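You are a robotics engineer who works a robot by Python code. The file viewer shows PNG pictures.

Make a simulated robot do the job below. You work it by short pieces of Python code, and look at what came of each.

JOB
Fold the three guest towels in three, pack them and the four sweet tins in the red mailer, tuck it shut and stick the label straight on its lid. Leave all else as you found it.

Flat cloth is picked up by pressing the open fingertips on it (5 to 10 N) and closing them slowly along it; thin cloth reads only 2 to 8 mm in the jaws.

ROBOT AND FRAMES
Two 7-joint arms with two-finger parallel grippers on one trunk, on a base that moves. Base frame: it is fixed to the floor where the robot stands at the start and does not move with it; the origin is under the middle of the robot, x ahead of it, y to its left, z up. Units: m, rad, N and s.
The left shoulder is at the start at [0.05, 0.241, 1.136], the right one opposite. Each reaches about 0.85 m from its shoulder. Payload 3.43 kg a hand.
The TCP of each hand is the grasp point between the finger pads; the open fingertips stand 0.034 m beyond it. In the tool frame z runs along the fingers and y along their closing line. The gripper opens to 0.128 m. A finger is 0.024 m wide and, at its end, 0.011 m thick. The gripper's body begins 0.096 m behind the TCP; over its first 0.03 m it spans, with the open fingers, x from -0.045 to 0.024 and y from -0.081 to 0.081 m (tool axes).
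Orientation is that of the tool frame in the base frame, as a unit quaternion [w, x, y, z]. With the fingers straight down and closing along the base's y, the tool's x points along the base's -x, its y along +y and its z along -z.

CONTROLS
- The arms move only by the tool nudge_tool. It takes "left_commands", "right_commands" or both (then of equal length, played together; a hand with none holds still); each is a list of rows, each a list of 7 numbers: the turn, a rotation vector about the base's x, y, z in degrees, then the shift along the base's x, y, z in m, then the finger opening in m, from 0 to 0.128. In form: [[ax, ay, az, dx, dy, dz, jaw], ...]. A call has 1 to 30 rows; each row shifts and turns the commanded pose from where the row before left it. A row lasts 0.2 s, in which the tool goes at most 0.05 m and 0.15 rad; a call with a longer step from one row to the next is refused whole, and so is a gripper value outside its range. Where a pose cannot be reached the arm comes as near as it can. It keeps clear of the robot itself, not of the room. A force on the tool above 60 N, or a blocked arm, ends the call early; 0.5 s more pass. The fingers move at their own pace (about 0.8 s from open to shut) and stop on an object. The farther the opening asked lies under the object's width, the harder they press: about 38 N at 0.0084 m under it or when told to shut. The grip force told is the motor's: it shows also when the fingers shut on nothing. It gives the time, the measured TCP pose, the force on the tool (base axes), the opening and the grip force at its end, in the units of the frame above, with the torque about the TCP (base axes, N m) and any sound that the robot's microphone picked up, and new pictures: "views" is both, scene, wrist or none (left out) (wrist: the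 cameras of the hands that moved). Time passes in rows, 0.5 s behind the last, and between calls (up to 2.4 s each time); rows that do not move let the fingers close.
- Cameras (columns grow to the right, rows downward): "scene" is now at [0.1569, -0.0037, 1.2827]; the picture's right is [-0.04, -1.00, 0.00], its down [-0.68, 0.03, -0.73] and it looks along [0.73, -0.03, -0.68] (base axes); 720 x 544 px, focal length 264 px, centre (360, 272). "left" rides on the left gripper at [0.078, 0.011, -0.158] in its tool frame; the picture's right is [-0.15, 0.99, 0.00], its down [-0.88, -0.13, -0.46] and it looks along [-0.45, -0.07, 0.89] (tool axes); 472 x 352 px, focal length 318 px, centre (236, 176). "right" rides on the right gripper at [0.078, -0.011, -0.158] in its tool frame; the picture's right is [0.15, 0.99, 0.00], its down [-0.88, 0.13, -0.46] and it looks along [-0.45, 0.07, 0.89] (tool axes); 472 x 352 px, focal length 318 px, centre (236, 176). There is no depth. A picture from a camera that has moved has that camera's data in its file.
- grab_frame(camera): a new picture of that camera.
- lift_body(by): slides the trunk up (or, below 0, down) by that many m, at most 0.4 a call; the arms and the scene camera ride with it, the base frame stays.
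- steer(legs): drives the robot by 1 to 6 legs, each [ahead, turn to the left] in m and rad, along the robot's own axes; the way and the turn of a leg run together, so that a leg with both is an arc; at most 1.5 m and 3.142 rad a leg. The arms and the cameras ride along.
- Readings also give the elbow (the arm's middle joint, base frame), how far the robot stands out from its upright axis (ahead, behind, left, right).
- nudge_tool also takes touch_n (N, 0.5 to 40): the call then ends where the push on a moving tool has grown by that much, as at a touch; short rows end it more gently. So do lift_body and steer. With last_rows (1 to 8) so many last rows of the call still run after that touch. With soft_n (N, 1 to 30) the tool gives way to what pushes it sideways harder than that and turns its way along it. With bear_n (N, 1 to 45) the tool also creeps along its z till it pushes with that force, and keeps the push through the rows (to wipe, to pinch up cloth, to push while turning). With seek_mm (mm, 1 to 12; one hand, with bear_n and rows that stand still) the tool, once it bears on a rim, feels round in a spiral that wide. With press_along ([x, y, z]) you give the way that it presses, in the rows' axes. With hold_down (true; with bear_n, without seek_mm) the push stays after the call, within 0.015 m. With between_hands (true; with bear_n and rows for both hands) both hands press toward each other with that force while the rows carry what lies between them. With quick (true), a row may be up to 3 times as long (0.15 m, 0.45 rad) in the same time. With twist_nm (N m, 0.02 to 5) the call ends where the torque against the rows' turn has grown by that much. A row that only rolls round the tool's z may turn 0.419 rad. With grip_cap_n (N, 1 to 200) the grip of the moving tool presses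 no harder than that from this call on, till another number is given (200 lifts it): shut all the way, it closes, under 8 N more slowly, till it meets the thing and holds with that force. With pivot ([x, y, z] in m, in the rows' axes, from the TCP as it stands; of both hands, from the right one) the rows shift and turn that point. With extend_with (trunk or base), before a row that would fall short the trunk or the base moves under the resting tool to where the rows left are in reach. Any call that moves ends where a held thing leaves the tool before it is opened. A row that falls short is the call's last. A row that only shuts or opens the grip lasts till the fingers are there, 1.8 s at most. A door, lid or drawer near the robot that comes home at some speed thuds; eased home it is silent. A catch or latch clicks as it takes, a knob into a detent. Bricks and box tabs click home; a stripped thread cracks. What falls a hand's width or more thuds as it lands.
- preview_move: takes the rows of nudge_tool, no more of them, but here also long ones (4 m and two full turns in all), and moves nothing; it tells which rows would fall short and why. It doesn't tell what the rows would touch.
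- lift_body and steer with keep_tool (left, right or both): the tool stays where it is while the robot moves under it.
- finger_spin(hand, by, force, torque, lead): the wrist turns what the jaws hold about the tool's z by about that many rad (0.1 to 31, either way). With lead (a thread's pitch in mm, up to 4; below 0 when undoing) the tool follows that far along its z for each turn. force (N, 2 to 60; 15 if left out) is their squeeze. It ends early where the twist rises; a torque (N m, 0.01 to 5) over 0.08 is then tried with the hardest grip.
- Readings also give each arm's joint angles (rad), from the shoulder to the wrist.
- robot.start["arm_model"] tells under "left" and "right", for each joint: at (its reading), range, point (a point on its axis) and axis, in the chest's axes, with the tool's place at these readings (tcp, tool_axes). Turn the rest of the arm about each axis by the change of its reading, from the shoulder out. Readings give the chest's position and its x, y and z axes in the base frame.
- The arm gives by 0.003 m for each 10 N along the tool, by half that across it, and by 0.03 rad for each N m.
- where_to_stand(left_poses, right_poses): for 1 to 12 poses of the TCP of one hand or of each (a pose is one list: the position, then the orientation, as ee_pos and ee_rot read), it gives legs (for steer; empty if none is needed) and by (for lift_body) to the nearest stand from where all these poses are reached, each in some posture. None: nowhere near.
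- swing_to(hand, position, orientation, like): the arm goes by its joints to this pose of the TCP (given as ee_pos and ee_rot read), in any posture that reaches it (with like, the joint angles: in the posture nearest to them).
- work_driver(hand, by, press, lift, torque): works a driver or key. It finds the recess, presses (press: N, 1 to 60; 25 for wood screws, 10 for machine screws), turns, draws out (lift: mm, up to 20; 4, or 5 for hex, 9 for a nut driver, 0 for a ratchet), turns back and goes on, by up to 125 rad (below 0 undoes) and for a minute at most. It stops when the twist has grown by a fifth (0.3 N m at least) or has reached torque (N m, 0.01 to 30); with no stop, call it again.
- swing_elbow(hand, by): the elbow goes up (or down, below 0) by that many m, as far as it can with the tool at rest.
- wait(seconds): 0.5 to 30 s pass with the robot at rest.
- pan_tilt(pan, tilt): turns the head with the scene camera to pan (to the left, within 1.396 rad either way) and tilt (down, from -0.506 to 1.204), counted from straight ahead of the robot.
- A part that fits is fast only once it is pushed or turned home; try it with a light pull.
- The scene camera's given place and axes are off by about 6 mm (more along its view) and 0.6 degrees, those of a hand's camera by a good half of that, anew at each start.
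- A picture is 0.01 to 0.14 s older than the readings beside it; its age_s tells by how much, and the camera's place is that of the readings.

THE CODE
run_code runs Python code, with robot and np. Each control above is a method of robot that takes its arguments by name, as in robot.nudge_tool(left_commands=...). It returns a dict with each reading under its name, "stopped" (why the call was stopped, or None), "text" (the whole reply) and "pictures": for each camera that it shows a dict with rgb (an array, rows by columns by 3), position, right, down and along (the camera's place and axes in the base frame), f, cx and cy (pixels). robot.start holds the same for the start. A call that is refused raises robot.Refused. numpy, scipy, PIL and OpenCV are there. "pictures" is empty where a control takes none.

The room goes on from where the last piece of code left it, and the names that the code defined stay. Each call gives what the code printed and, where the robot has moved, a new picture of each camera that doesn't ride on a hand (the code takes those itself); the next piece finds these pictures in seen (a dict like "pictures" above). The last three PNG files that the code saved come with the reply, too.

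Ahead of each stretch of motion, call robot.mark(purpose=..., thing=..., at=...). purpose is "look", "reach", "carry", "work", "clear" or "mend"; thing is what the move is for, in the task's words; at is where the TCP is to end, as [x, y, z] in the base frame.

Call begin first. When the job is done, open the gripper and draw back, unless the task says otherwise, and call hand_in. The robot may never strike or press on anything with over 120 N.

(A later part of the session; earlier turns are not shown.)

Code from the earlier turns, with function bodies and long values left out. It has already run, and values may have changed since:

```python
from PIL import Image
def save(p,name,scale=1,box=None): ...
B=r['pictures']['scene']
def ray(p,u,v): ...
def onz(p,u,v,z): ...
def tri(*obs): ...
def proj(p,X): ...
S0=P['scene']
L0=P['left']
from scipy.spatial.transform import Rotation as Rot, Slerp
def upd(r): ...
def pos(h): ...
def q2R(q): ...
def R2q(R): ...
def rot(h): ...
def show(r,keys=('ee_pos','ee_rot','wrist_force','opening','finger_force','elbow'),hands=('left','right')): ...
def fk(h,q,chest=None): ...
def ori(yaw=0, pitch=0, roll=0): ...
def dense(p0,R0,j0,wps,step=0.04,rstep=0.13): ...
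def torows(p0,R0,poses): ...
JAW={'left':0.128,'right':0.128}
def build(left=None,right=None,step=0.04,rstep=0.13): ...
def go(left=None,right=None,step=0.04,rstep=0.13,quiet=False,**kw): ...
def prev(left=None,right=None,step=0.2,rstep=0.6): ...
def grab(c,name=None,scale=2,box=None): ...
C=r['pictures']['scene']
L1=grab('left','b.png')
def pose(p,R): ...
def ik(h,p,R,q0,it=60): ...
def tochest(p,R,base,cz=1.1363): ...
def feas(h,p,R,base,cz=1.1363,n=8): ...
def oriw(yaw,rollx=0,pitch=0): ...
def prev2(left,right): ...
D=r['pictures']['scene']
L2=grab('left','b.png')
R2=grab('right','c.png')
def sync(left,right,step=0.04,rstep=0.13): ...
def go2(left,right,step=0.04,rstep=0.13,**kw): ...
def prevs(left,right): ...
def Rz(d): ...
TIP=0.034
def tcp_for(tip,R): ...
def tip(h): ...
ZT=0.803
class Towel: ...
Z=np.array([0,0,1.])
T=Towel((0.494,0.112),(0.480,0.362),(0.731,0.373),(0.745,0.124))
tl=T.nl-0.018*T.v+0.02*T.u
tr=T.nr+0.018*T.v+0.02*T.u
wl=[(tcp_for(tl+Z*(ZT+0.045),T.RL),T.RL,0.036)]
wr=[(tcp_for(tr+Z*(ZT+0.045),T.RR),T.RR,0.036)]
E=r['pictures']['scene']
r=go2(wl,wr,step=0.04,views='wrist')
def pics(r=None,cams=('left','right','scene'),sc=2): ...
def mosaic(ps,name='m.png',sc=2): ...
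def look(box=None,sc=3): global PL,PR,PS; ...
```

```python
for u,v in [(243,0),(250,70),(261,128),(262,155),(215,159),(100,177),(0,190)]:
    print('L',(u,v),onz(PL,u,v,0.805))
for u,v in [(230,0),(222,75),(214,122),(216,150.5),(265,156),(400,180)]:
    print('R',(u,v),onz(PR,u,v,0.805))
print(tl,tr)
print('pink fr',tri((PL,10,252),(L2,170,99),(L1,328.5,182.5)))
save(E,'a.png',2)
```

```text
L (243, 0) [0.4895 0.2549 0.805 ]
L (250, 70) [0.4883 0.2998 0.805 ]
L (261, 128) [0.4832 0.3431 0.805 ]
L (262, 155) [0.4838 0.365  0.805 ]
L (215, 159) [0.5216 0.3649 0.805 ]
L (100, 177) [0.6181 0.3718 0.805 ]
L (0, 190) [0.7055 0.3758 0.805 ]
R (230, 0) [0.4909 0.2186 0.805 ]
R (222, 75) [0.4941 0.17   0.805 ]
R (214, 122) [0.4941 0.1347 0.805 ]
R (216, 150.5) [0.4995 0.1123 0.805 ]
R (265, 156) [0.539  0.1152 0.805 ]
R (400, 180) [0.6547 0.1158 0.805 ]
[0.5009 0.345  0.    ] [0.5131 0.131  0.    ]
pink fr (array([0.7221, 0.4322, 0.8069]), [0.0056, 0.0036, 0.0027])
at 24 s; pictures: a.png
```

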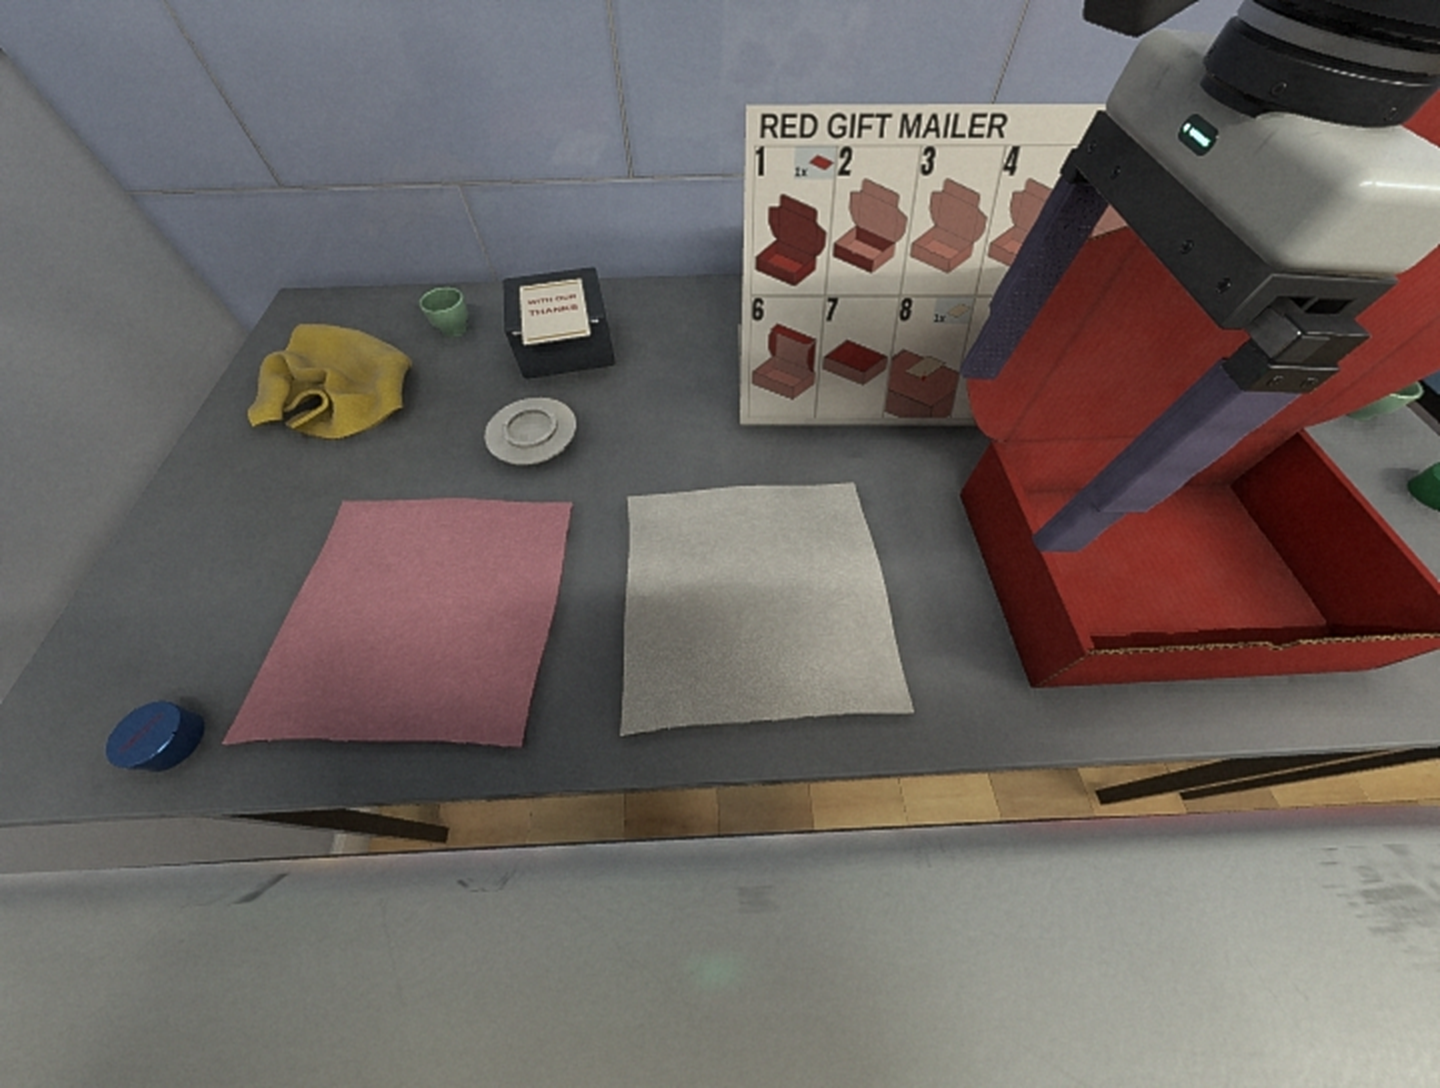

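```python
tl=tl+0.004*T.u; tr=tr+0.003*T.u
robot.mark(purpose="reach",thing="white guest towel",at=[float(x) for x in tcp_for(tl+Z*ZT,T.RL)])
r=go2([(tcp_for(tl+Z*(ZT+0.012),T.RL),T.RL,0.036,2)],[(tcp_for(tr+Z*(ZT+0.012),T.RR),T.RR,0.036,2)])
def still(js,hands=('left','right'),quiet=False,**kw):
    a={h+'_commands':[[0,0,0,0,0,0,j] for j in js] for h in hands}
    r=upd(robot.nudge_tool(**a,**kw))
    for h in hands: JAW[h]=js[-1]
    if not quiet: show(r,hands=hands,keys=('ee_pos','wrist_force','opening','finger_force'))
    return r
r=still([0.036]*6,bear_n=7)
print(tip('left'),tip('right'))
look((240,180,500,400),4)
```

```text
t 25.0 stopped: None
  left {'ee_pos': [0.5048, 0.3483, 0.8491], 'ee_rot': [0.031, 0.724, -0.688, 0.031], 'wrist_force': [-1.9, 0.4, 0.8], 'opening': 0.036, 'finger_force': 0.0, 'elbow': [0.501, 0.513, 1.348]}
  right {'ee_pos': [0.5169, 0.1278, 0.8492], 'ee_rot': [-0.032, 0.686, 0.726, 0.031], 'wrist_force': [-1.0, -0.5, -1.4], 'opening': 0.036, 'finger_force': 0.1, 'elbow': [0.494, -0.188, 1.137]}
  | left joints allow a turn about the tool's z of: [3.316, -3.316]
  | right joints allow a turn about the tool's z of: [3.142, -2.967]
t 26.5 stopped: None
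  left {'ee_pos': [0.5046, 0.3473, 0.8422], 'wrist_force': [0.0, 1.0, 1.1], 'opening': 0.036, 'finger_force': 0.1}
  right {'ee_pos': [0.5166, 0.1284, 0.8376], 'wrist_force': [-0.3, -0.5, 6.9], 'opening': 0.0359, 'finger_force': 0.1}
  | left joints allow a turn about the tool's z of: [3.316, -3.142]
  | right joints allow a turn about the tool's z of: [3.142, -2.967]
[0.5047 0.3443 0.8083] [0.5165 0.1314 0.8037]
at 27 s; pictures: scene, l.png, r.png, s.png
```

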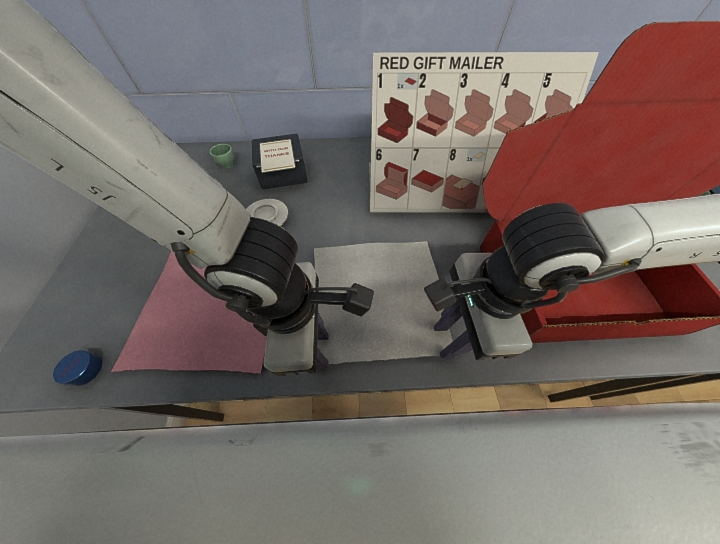

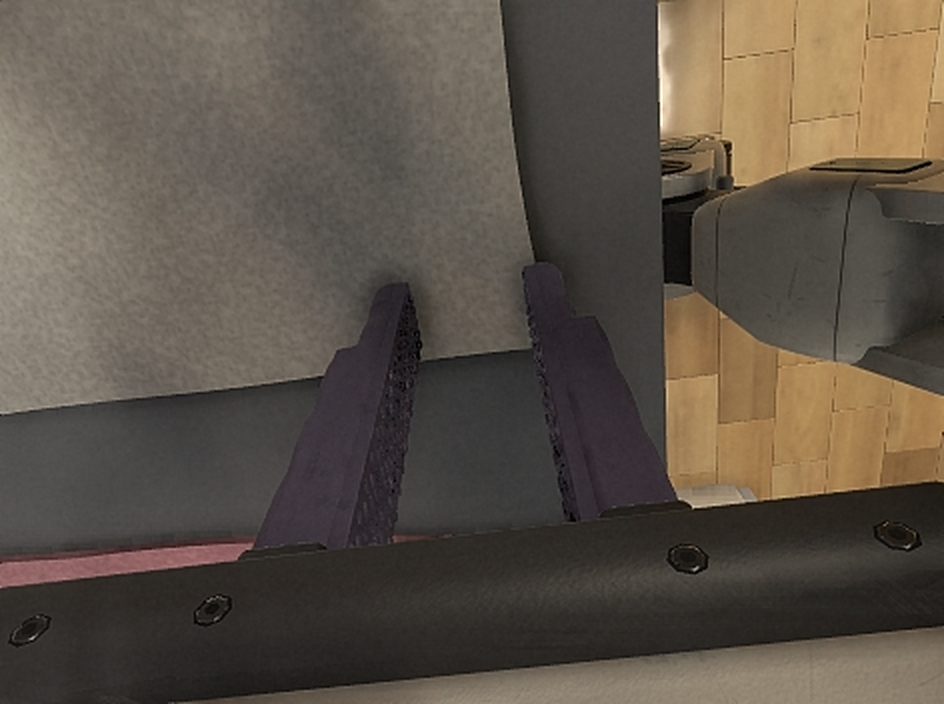

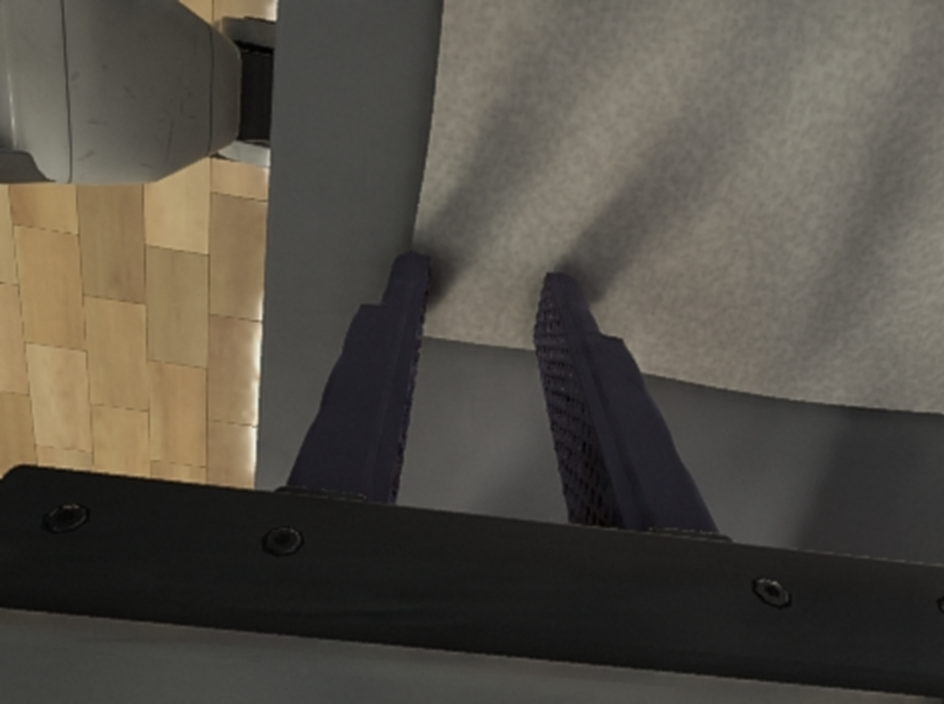

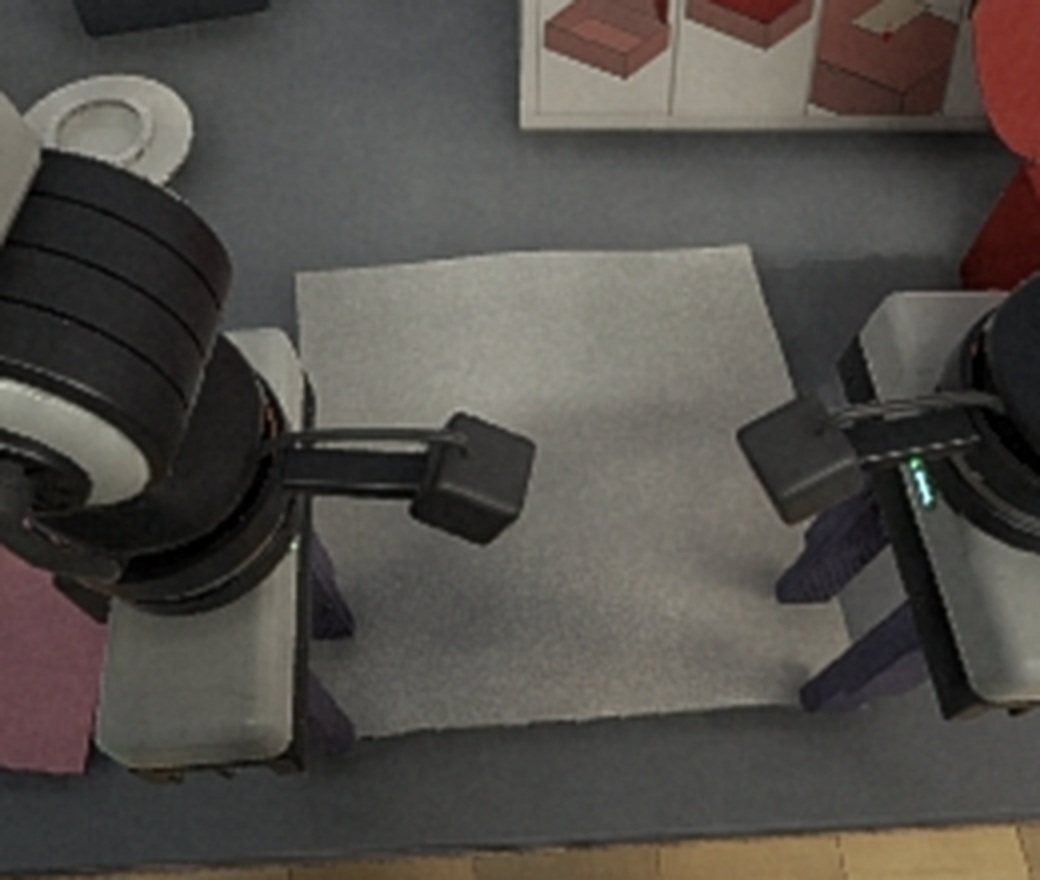

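```python
r=go(left=[(tcp_for([*tip('left')[:2],0.8035],T.RL),T.RL,0.036,1)])
r=still([0.036]*3,bear_n=7)
print(tip('left'),tip('right'))
if r['left_wrist_force'][2]>4.5 and r['right_wrist_force'][2]>4.5:
    robot.mark(purpose="work",thing="white guest towel",at=[float(x) for x in pos('left')])
    r=still([0.031,0.026,0.021,0.016,0.012,0.0,0.0],bear_n=7)
    print(tip('left'),tip('right'))
look((240,180,500,400),4)
```

```text
t 27.0 stopped: None
  left {'ee_pos': [0.5046, 0.3472, 0.8388], 'ee_rot': [0.031, 0.724, -0.688, 0.032], 'wrist_force': [-0.6, 1.2, 6.1], 'opening': 0.036, 'finger_force': 0.2, 'elbow': [0.503, 0.499, 1.345]}
  | left joints allow a turn about the tool's z of: [3.316, -3.142]
t 27.8 stopped: None
  left {'ee_pos': [0.5045, 0.3471, 0.8388], 'wrist_force': [-0.5, 1.1, 6.1], 'opening': 0.036, 'finger_force': 0.1}
  right {'ee_pos': [0.5165, 0.1284, 0.8374], 'wrist_force': [-0.8, -1.6, 11.0], 'opening': 0.0359, 'finger_force': 0.1}
  | left joints allow a turn about the tool's z of: [3.316, -2.967]
  | right joints allow a turn about the tool's z of: [3.142, -2.967]
[0.5047 0.3442 0.8049] [0.5164 0.1314 0.8035]
t 35.4 stopped: None
  left {'ee_pos': [0.5039, 0.3464, 0.839], 'wrist_force': [-1.4, 0.2, 9.9], 'opening': 0.0077, 'finger_force': 18.3}
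  right {'ee_pos': [0.5173, 0.1294, 0.8378], 'wrist_force': [0.8, 1.1, 6.5], 'opening': 0.0043, 'finger_force': 10.6}
  | left joints allow a turn about the tool's z of: [3.316, -2.967]
  | right joints allow a turn about the tool's z of: [3.142, -2.967]
[0.5042 0.3435 0.8051] [0.5175 0.1324 0.8039]
at 35 s; pictures: scene, l.png, r.png, s.png
```

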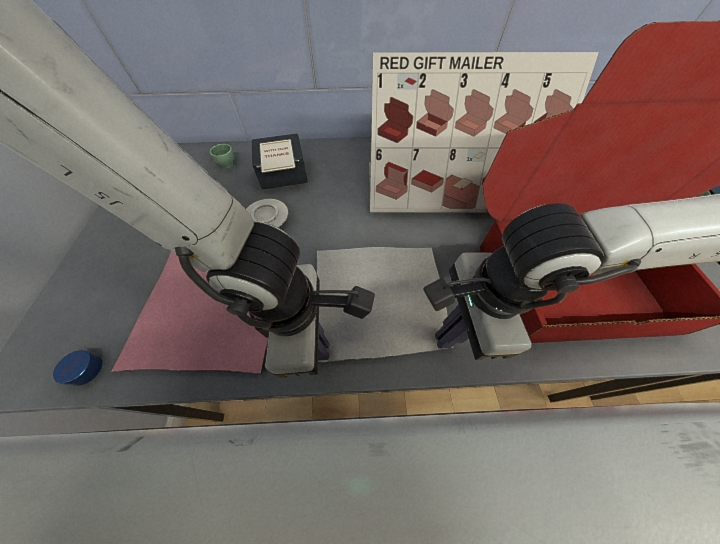

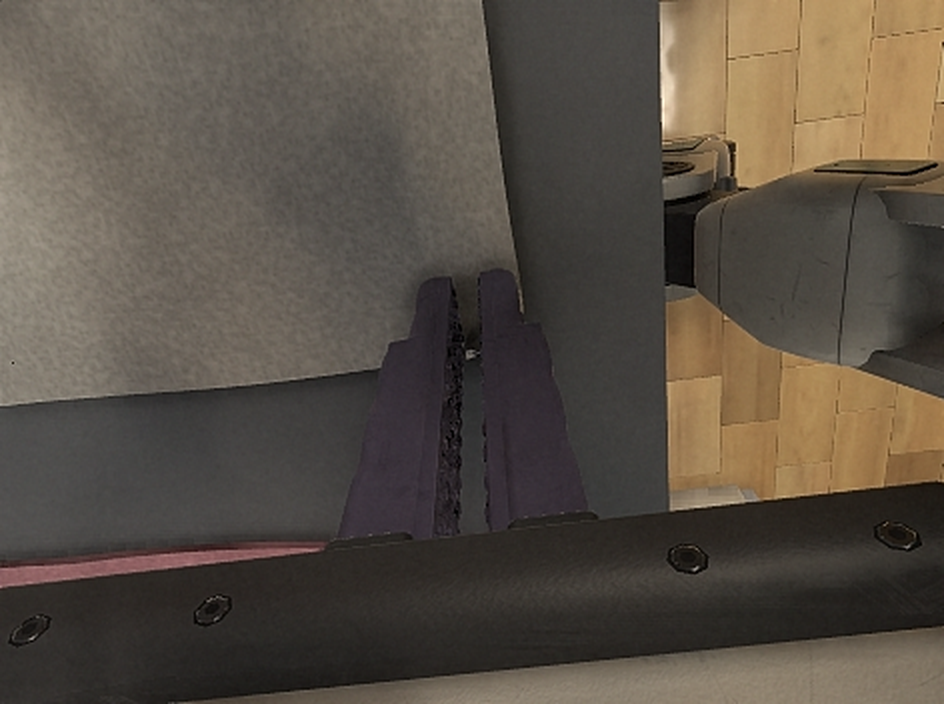

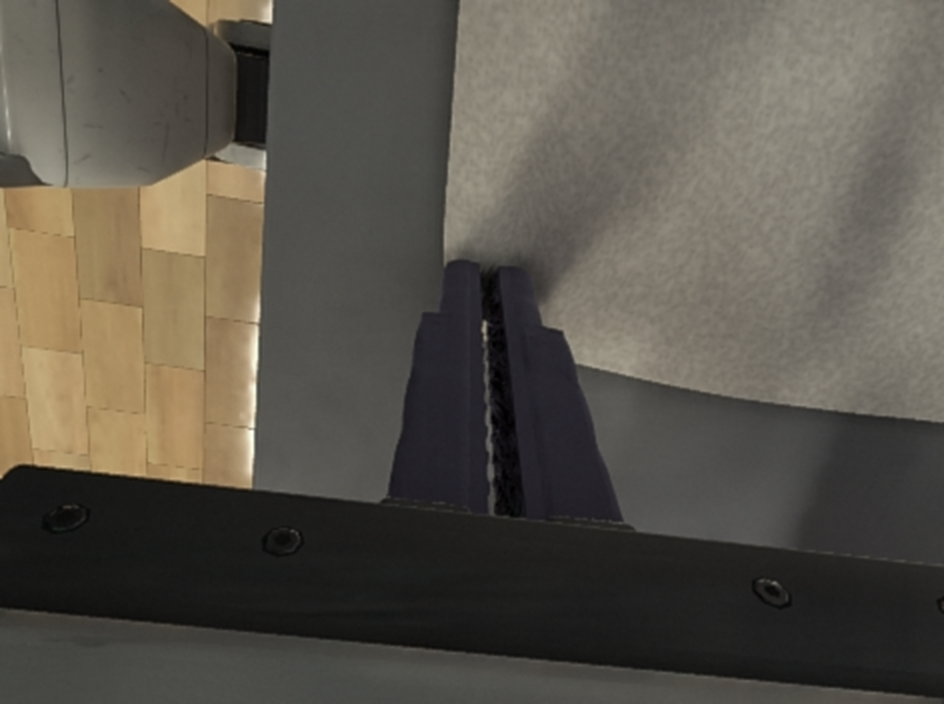

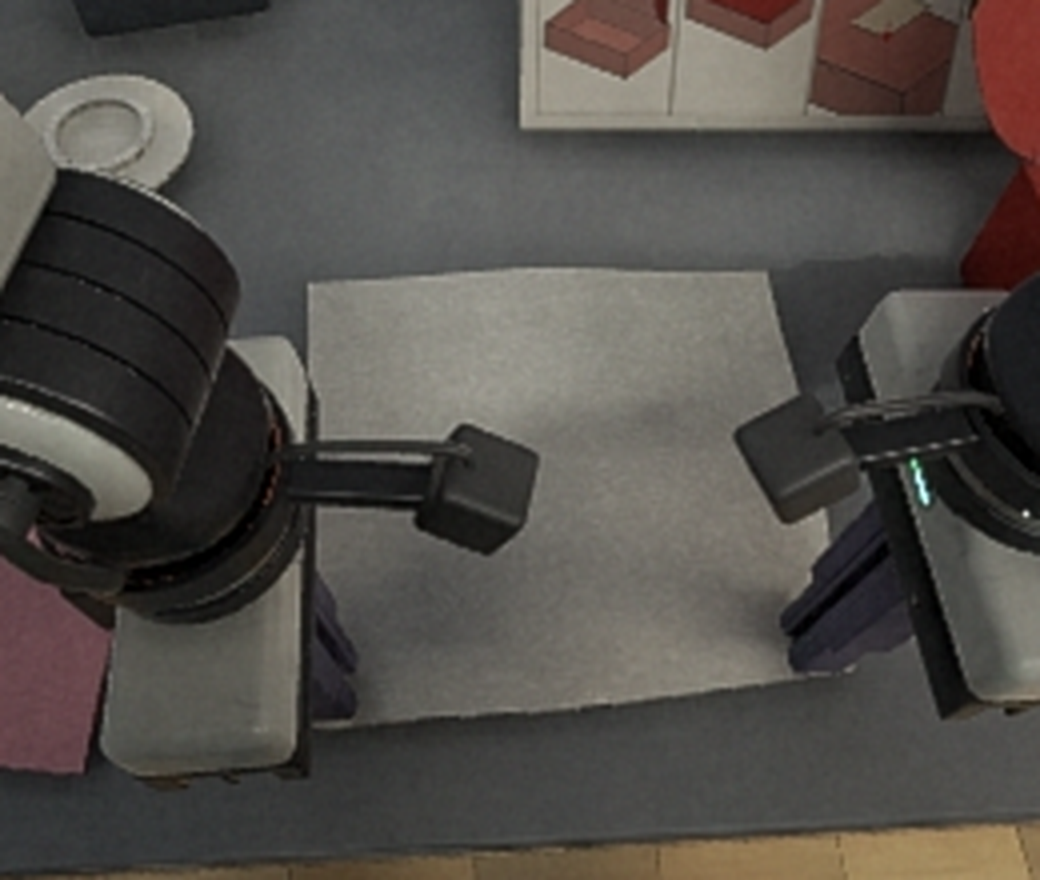

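```python
for u,v in [(314,248.25),(427.5,241.25),(317,250.75),(431.75,247.75)]: print(onz(PS,u,v,0.806))
a0,b0=tip('left'),tip('right')
def both(offs,jaw=None,a=None,b=None,**kw):
    a=a0 if a is None else a; b=b0 if b is None else b
    wl=[(tcp_for(a+o[0]*T.u+o[1]*Z,T.RL),T.RL,jaw,o[2] if len(o)>2 else None) for o in offs]
    wr=[(tcp_for(b+o[0]*T.u+o[1]*Z,T.RR),T.RR,jaw,o[2] if len(o)>2 else None) for o in offs]
    return go2(wl,wr,**kw)
robot.mark(purpose="work",thing="white guest towel",at=[float(x) for x in pos('left')+0.05*T.u+0.052*Z])
r=both([(0.004,0.016,1),(0.015,0.034,1),(0.032,0.048,1),(0.05,0.052,1)])
look((240,180,500,400),4)
```

```text
[0.7297 0.3735 0.806 ]
[0.7423 0.1229 0.806 ]
[0.7226 0.3665 0.806 ]
[0.7239 0.1167 0.806 ]
t 36.7 stopped: None
  left {'ee_pos': [0.5548, 0.3497, 0.8896], 'ee_rot': [0.034, 0.724, -0.688, 0.032], 'wrist_force': [-2.6, -3.3, -2.0], 'opening': 0.0043, 'finger_force': 5.0, 'elbow': [0.506, 0.579, 1.337]}
  right {'ee_pos': [0.567, 0.1325, 0.887], 'ee_rot': [-0.037, 0.686, 0.727, 0.028], 'wrist_force': [0.0, 3.6, 0.3], 'opening': 0.0043, 'finger_force': 10.2, 'elbow': [0.501, -0.18, 1.153]}
  | left joints allow a turn about the tool's z of: [2.967, -3.491]
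  | right joints allow a turn about the tool's z of: [3.142, -2.793]
at 37 s; pictures: scene, l.png, r.png, s.png
```

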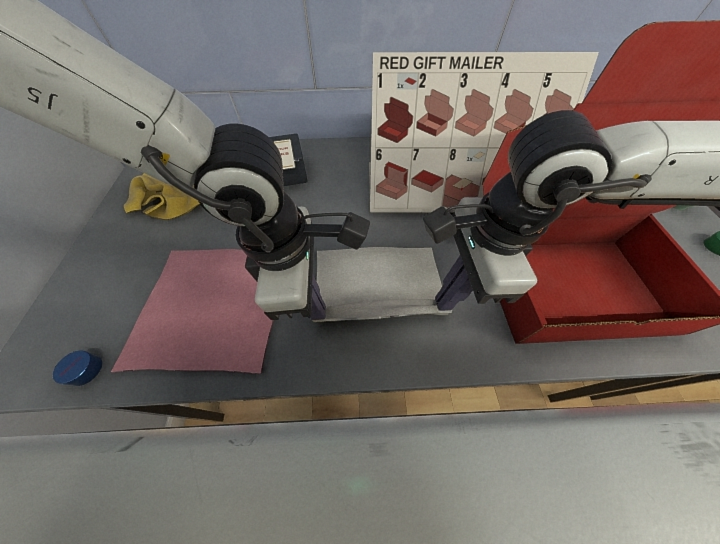

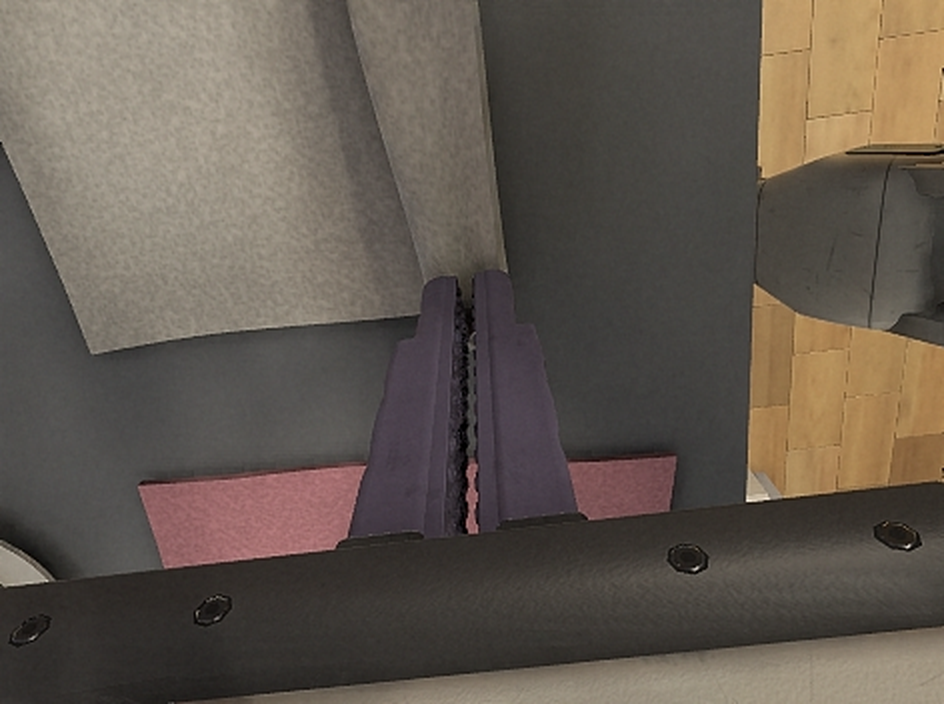

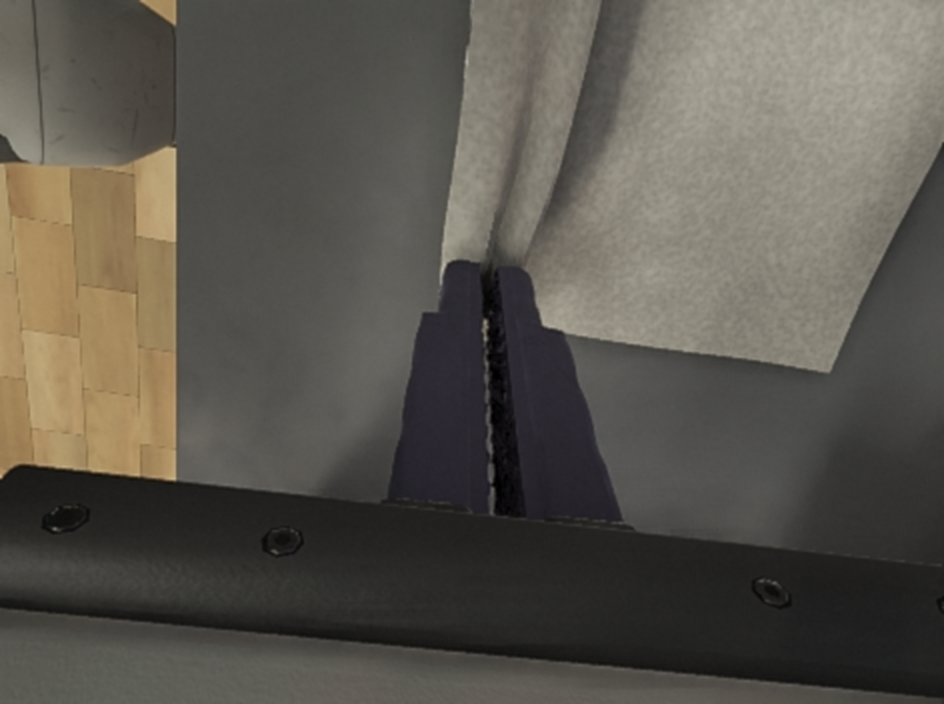

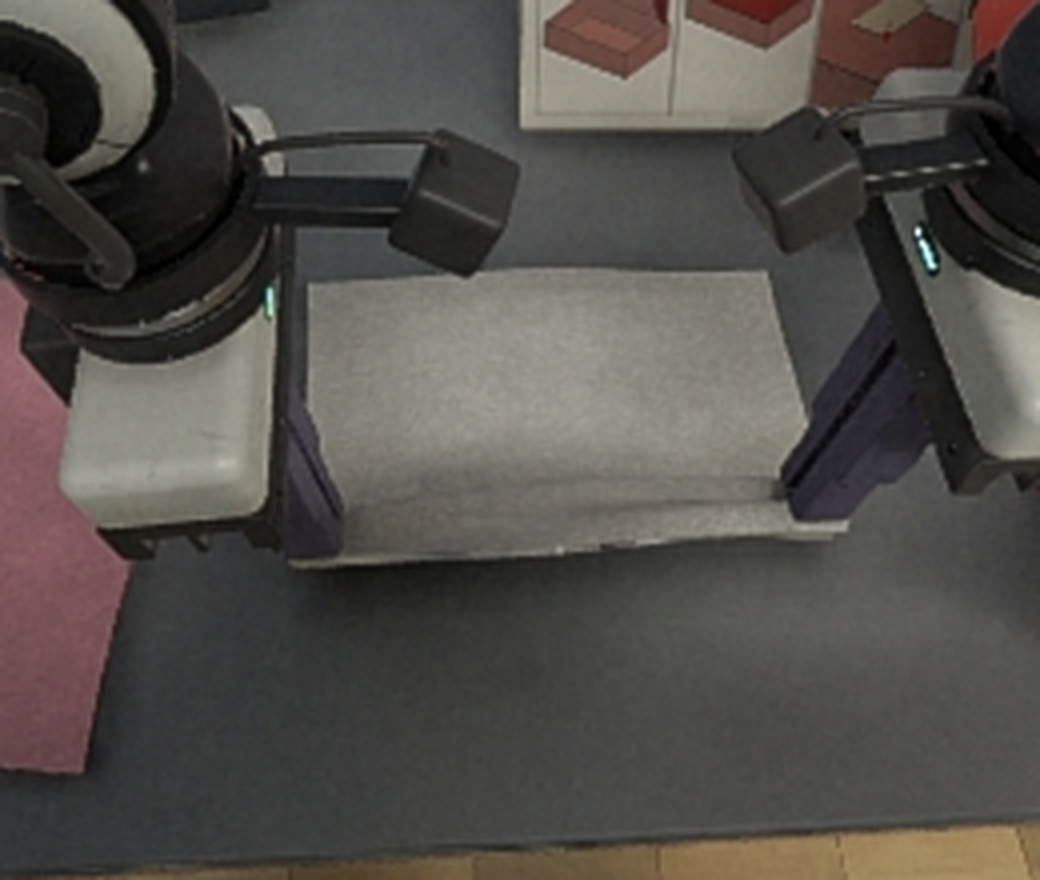

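```python
print('wing corner',tri((C,462.6,217.9),(PS,507.7,132.3),(B,66.5,233)))
print('wing bend',tri((C,454.7,252.1),(PS,484,183.3),(D,659,395)))
print('root top L',tri((C,504.7,210.7),(B,110,200),(S0,347.5,150)))
print('hinge L',tri((C,477.4,289.4),(E,503,220),(D,675,447)))
print('right wing corner',tri((S0,510.5,161.5),(B,298.5,171)))
print('card TL',tri((C,419.3,174.5),(E,373,52.5),(D,532.3,222)))
print('card BL',tri((C,394.8,268.3),(E,370,211.5),(D,486.3,356.5)))
print('flap top L',tri((C,525,170),(S0,357,106.5),(B,95,150.5)))
```

```text
wing corner (array([0.7247, 0.0702, 1.0609]), [0.0011, 0.0006, 0.0009])
wing bend (array([0.7201, 0.0713, 0.9764]), [0.0024, 0.0019, 0.0042])
root top L (array([ 0.7327, -0.0032,  1.0912]), [0.0029, 0.002, 0.0014])
hinge L (array([0.7274, 0.0002, 0.8837]), [0.0034, 0.005, 0.0075])
right wing corner (array([ 0.7436, -0.3672,  1.0583]), [0.0006, 0.0006])
card TL (array([0.991 , 0.2405, 1.0657]), [0.0017, 0.0008, 0.002])
card BL (array([0.8369, 0.2455, 0.8067]), [0.0019, 0.0006, 0.002])
flap top L (array([ 0.7839, -0.021 ,  1.1586]), [0.003, 0.0039, 0.0011])
at 37 s; pictures: none, as the robot has not moved
```

```python
def tips2(wps,RL=None,RR=None,jaw=None,**kw):
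    RL=RL or rot('left'); RR=RR or rot('right')
    wl=[(tcp_for(w[0],RL),RL,jaw,w[2] if len(w)>2 else None) for w in wps]
    wr=[(tcp_for(w[1],RR),RR,jaw,w[2] if len(w)>2 else None) for w in wps]
    return go2(wl,wr,**kw)
robot.mark(purpose="work",thing="white guest towel",at=[0.603,0.349,0.857])
r=tips2([([0.575,0.346,0.852],[0.581,0.135,0.851],1),([0.592,0.346,0.84],[0.594,0.135,0.839],1),([0.602,0.346,0.823],[0.603,0.135,0.823],1)],T.RL,T.RR)
look((240,180,500,400),4)
```

```text
t 37.8 stopped: None
  left {'ee_pos': [0.6012, 0.349, 0.8561], 'ee_rot': [0.03, 0.724, -0.689, 0.03], 'wrist_force': [-2.2, -3.1, 1.1], 'opening': 0.0043, 'finger_force': 5.5, 'elbow': [0.539, 0.589, 1.286]}
  right {'ee_pos': [0.6028, 0.1312, 0.8568], 'ee_rot': [-0.033, 0.689, 0.724, 0.029], 'wrist_force': [-0.9, 3.7, 0.2], 'opening': 0.0043, 'finger_force': 10.8, 'elbow': [0.511, -0.171, 1.142]}
  | left joints allow a turn about the tool's z of: [2.967, -3.316]
  | right joints allow a turn about the tool's z of: [3.316, -2.618]
at 38 s; pictures: scene, l.png, r.png, s.png
```

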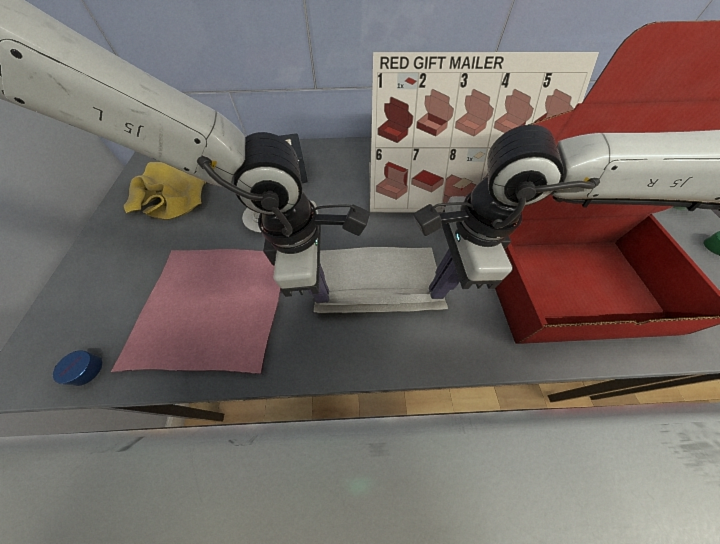

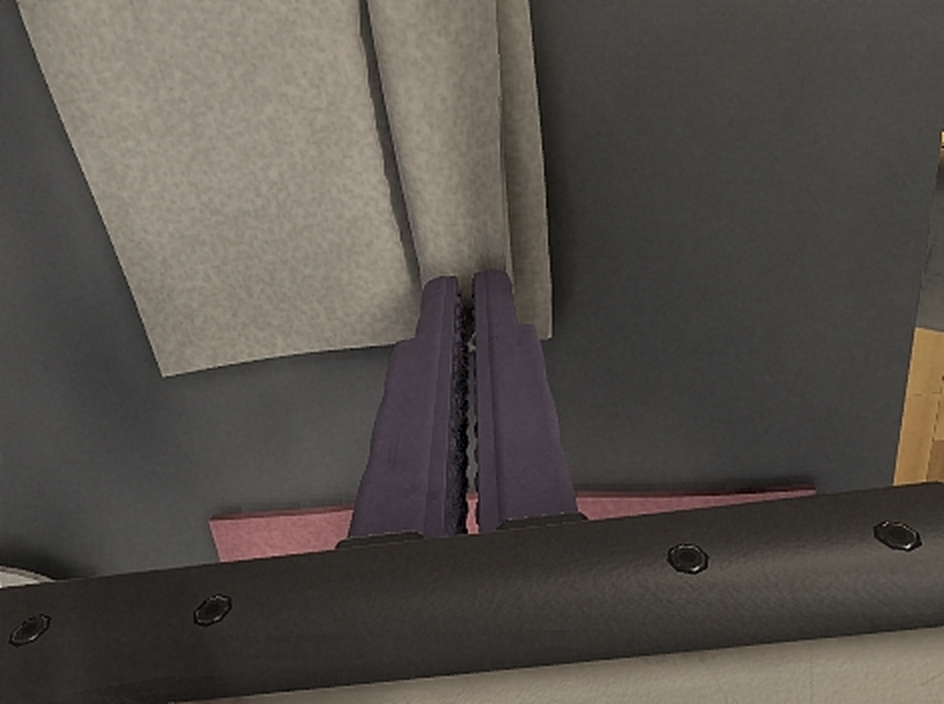

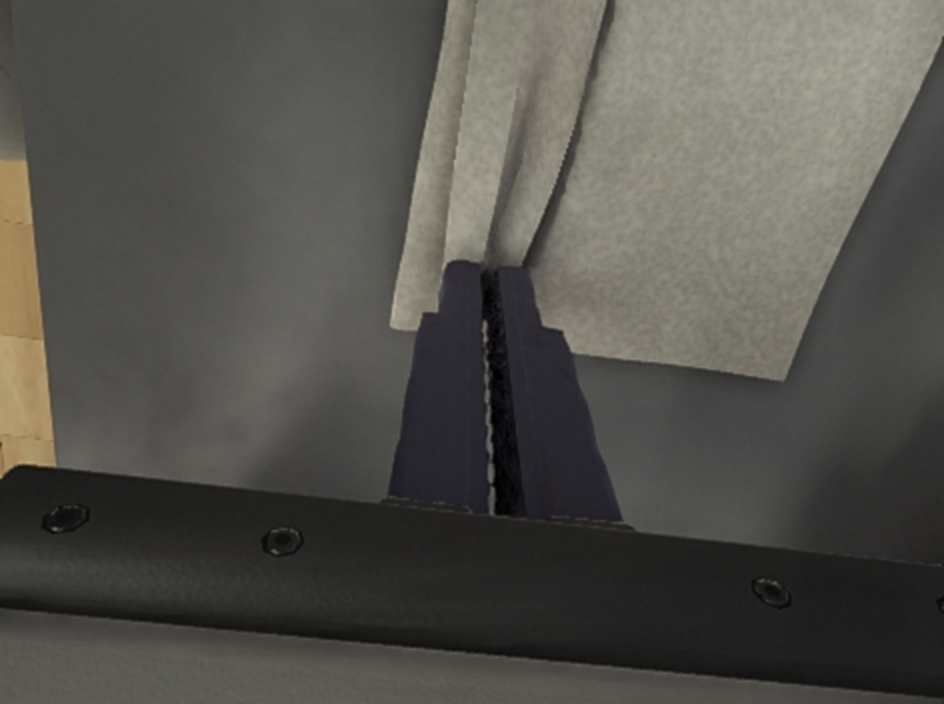

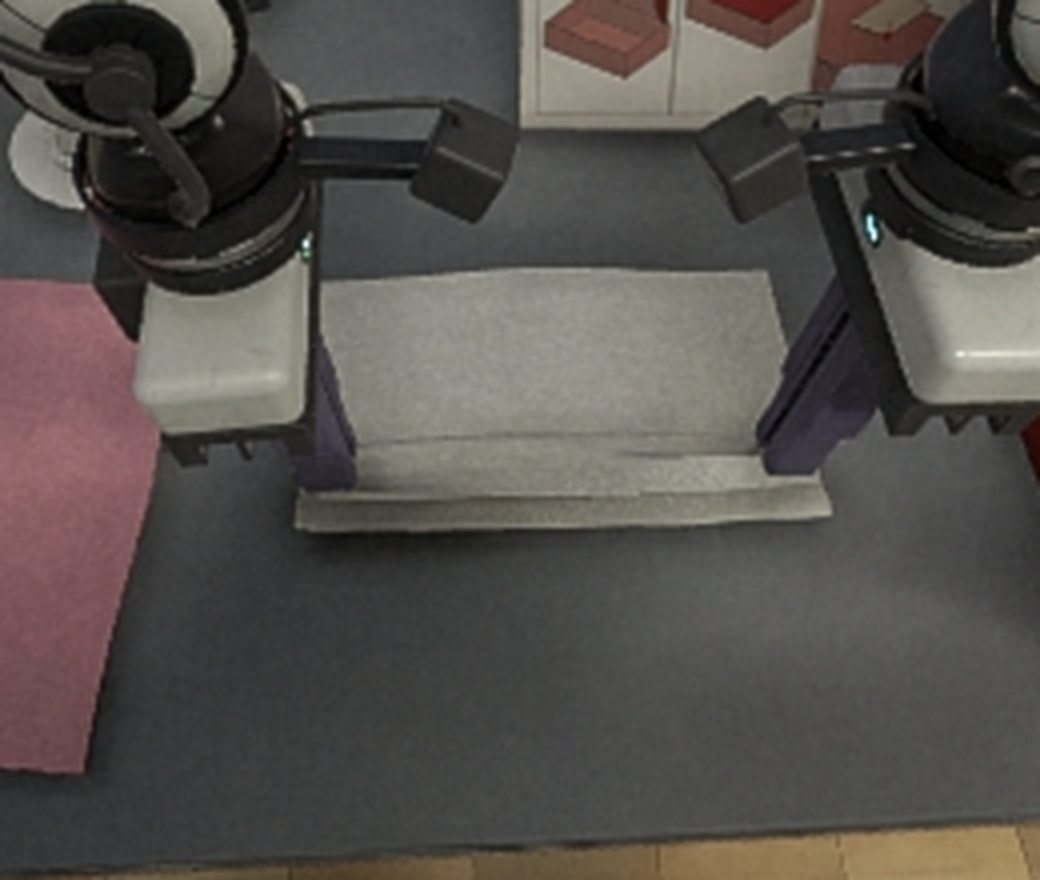

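```python
def sp(u,v,box=(240,180),sc=4): return (box[0]+u/sc,box[1]+v/sc)
print('fold L',tri((PS,*sp(296,528)),(PL,276,168)))
print('fold R',tri((PS,*sp(831,516)),(PR,195.5,164)))
for n,(u,v),z in [('fold mid',(560,527),0.809),('edge mid',(560,496),0.822),('hem apex mid',(560,434),0.817),('far mid',(560,268),0.806)]:
    print(n,onz(PS,*sp(u,v),z))
print('fl',onz(PL,81.5,188.5,0.806),'fr',onz(PR,392.5,190,0.806))
```

```text
fold L (array([0.5761, 0.3634, 0.814 ]), [0.0016, 0.0016])
fold R (array([0.5773, 0.1116, 0.8078]), [0.0009, 0.0009])
fold mid [0.5746 0.2402 0.809 ]
edge mid [0.5842 0.2403 0.822 ]
hem apex mid [0.6195 0.2376 0.817 ]
far mid [0.729  0.2293 0.806 ]
fl [0.7212 0.3709 0.806 ] fr [0.7255 0.1177 0.806 ]
at 38 s; pictures: none, as the robot has not moved
```

```python
robot.mark(purpose="work",thing="white guest towel",at=[0.578,0.349,0.866])
r=tips2([([0.588,0.346,0.833],[0.589,0.135,0.833],1),([0.574,0.346,0.833],[0.575,0.135,0.833],1)],T.RL,T.RR)
look((240,180,500,400),4)
```

```text
t 38.6 stopped: None
  left {'ee_pos': [0.5743, 0.3492, 0.8667], 'ee_rot': [0.028, 0.724, -0.689, 0.032], 'wrist_force': [0.6, -2.4, -0.2], 'opening': 0.0043, 'finger_force': 6.0, 'elbow': [0.533, 0.599, 1.291]}
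  right {'ee_pos': [0.5756, 0.1325, 0.8669], 'ee_rot': [-0.028, 0.688, 0.724, 0.03], 'wrist_force': [0.6, 2.6, -0.2], 'opening': 0.0043, 'finger_force': 10.8, 'elbow': [0.506, -0.176, 1.147]}
  | left joints allow a turn about the tool's z of: [2.967, -3.316]
  | right joints allow a turn about the tool's z of: [3.142, -2.793]
at 39 s; pictures: scene, l.png, r.png, s.png
```

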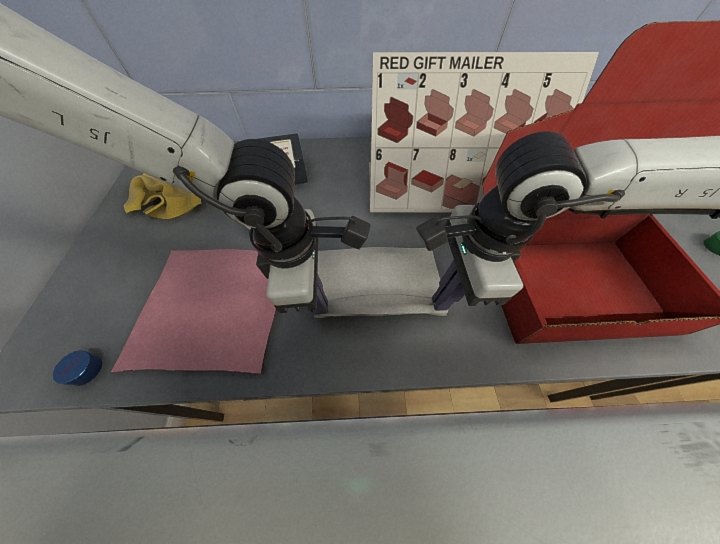

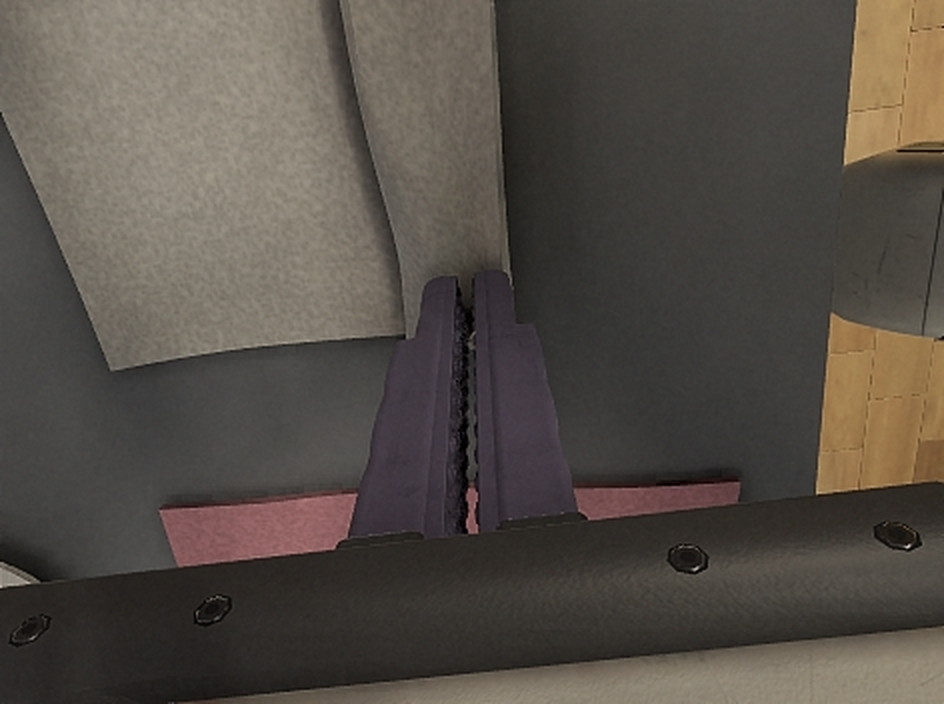

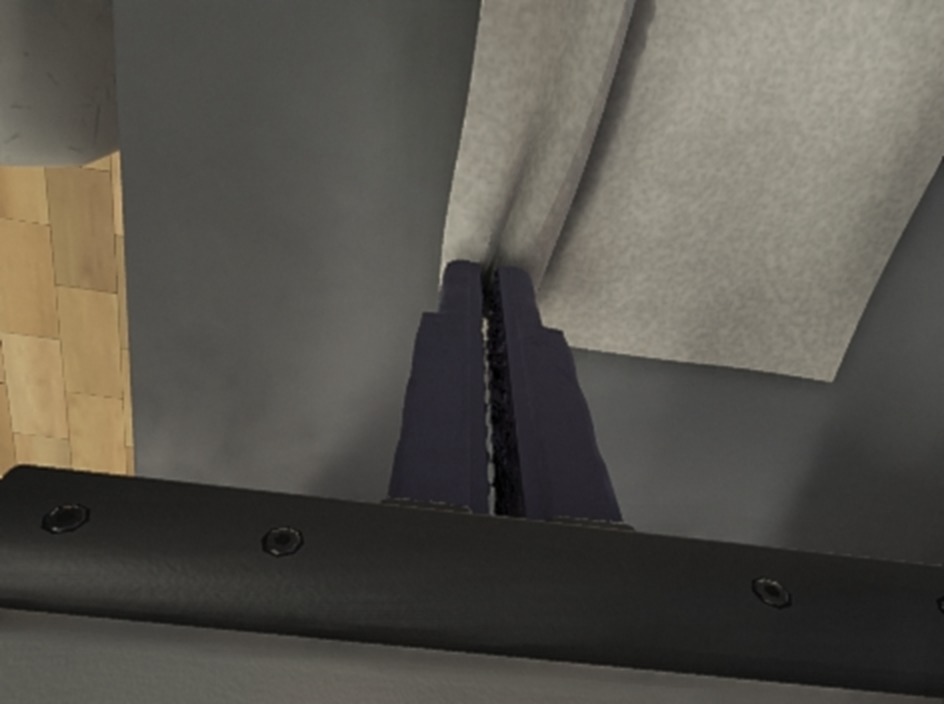

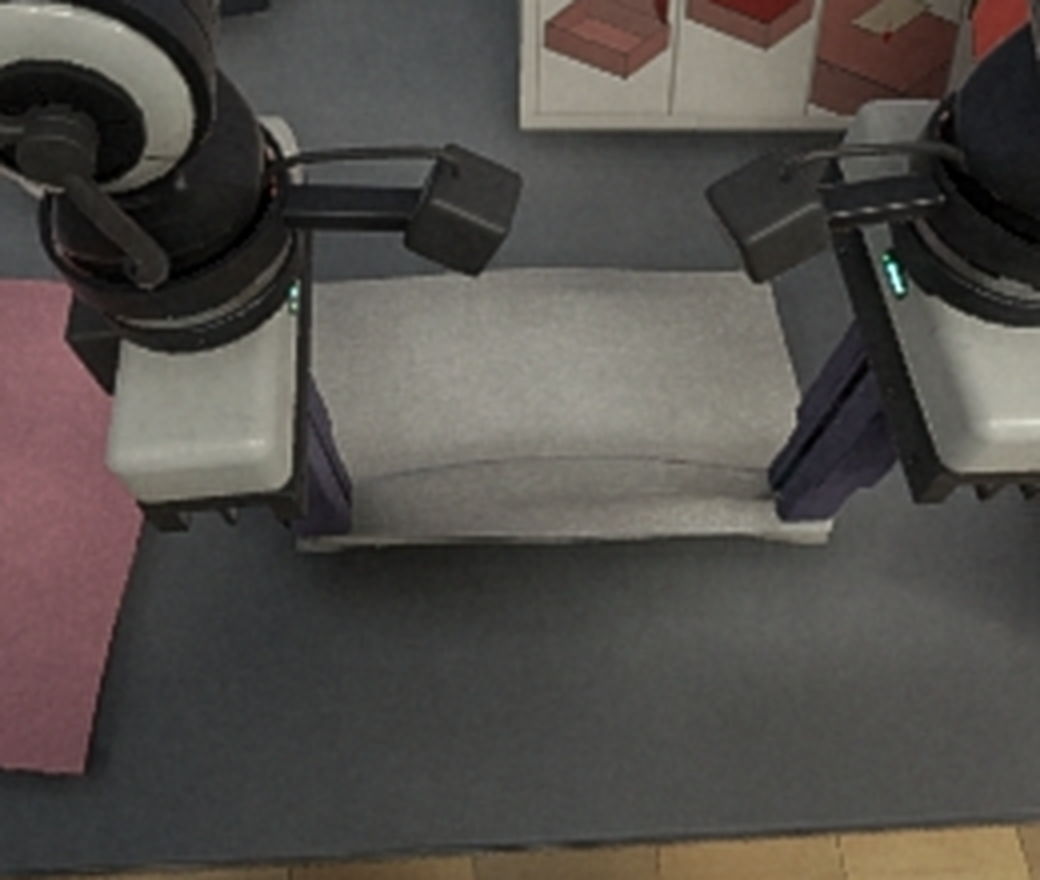

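```python
robot.mark(purpose="mend",thing="white guest towel",at=[0.497,0.349,0.846])
r=tips2([([0.545,0.346,0.835],[0.546,0.135,0.835],1),([0.52,0.346,0.824],[0.521,0.135,0.824],1),([0.503,0.346,0.815],[0.504,0.135,0.815],1),([0.494,0.346,0.811],[0.496,0.135,0.811],1)],T.RL,T.RR)
r=still([0.036],quiet=True)
F180=oriw(180)
RLf=oriw(179.9);RRf=oriw(-179.9)
r=go2([(tcp_for([0.494,0.346,0.83],T.RL),T.RL,0.036,1),(tcp_for([0.488,0.345,0.84],RLf),RLf,0.036)],[(tcp_for([0.496,0.135,0.83],T.RR),T.RR,0.036,1),(tcp_for([0.49,0.138,0.84],RRf),RRf,0.036)],rstep=0.145)
look((240,180,500,400),4)
print(r['left_joint angles'],r['right_joint angles'])
```

```text
t 39.8 stopped: None
  left {'ee_pos': [0.4944, 0.3482, 0.846], 'ee_rot': [0.028, 0.724, -0.688, 0.032], 'wrist_force': [1.8, -2.6, 3.4], 'opening': 0.0043, 'finger_force': 6.2, 'elbow': [0.531, 0.561, 1.309]}
  right {'ee_pos': [0.4961, 0.1318, 0.8447], 'ee_rot': [-0.03, 0.688, 0.724, 0.031], 'wrist_force': [-0.5, 1.0, 0.8], 'opening': 0.0043, 'finger_force': 10.4, 'elbow': [0.497, -0.185, 1.129]}
  | left joints allow a turn about the tool's z of: [3.316, -3.316]
  | right joints allow a turn about the tool's z of: [2.967, -2.967]
t 41.4 stopped: None
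  left {'ee_pos': [0.4939, 0.3481, 0.8643], 'ee_rot': [0.029, 0.766, -0.641, 0.025], 'wrist_force': [0.1, 0.6, -1.3], 'opening': 0.0362, 'finger_force': 0.1, 'elbow': [0.522, 0.57, 1.319]}
  right {'ee_pos': [0.4981, 0.1327, 0.8641], 'ee_rot': [-0.034, 0.713, 0.7, 0.027], 'wrist_force': [0.7, 0.1, -1.5], 'opening': 0.0362, 'finger_force': 0.0, 'elbow': [0.496, -0.185, 1.142]}
  | right hand out of reach, approached as far as the arm can: row 2 (row 2: joint 4 at its end (1 is at the shoulder); short by 0.002 m and 0.07 rad)
  | left joints allow a turn about the tool's z of: [3.491, -3.84]
  | right joints allow a turn about the tool's z of: [2.967, -2.967]
[2.251, 0.175, -2.286, 2.349, -1.389, 0.663, 0.433] [1.63, 0.915, -1.799, 2.512, -1.693, 1.347, 0.072]
at 41 s; pictures: scene, l.png, r.png, s.png
```

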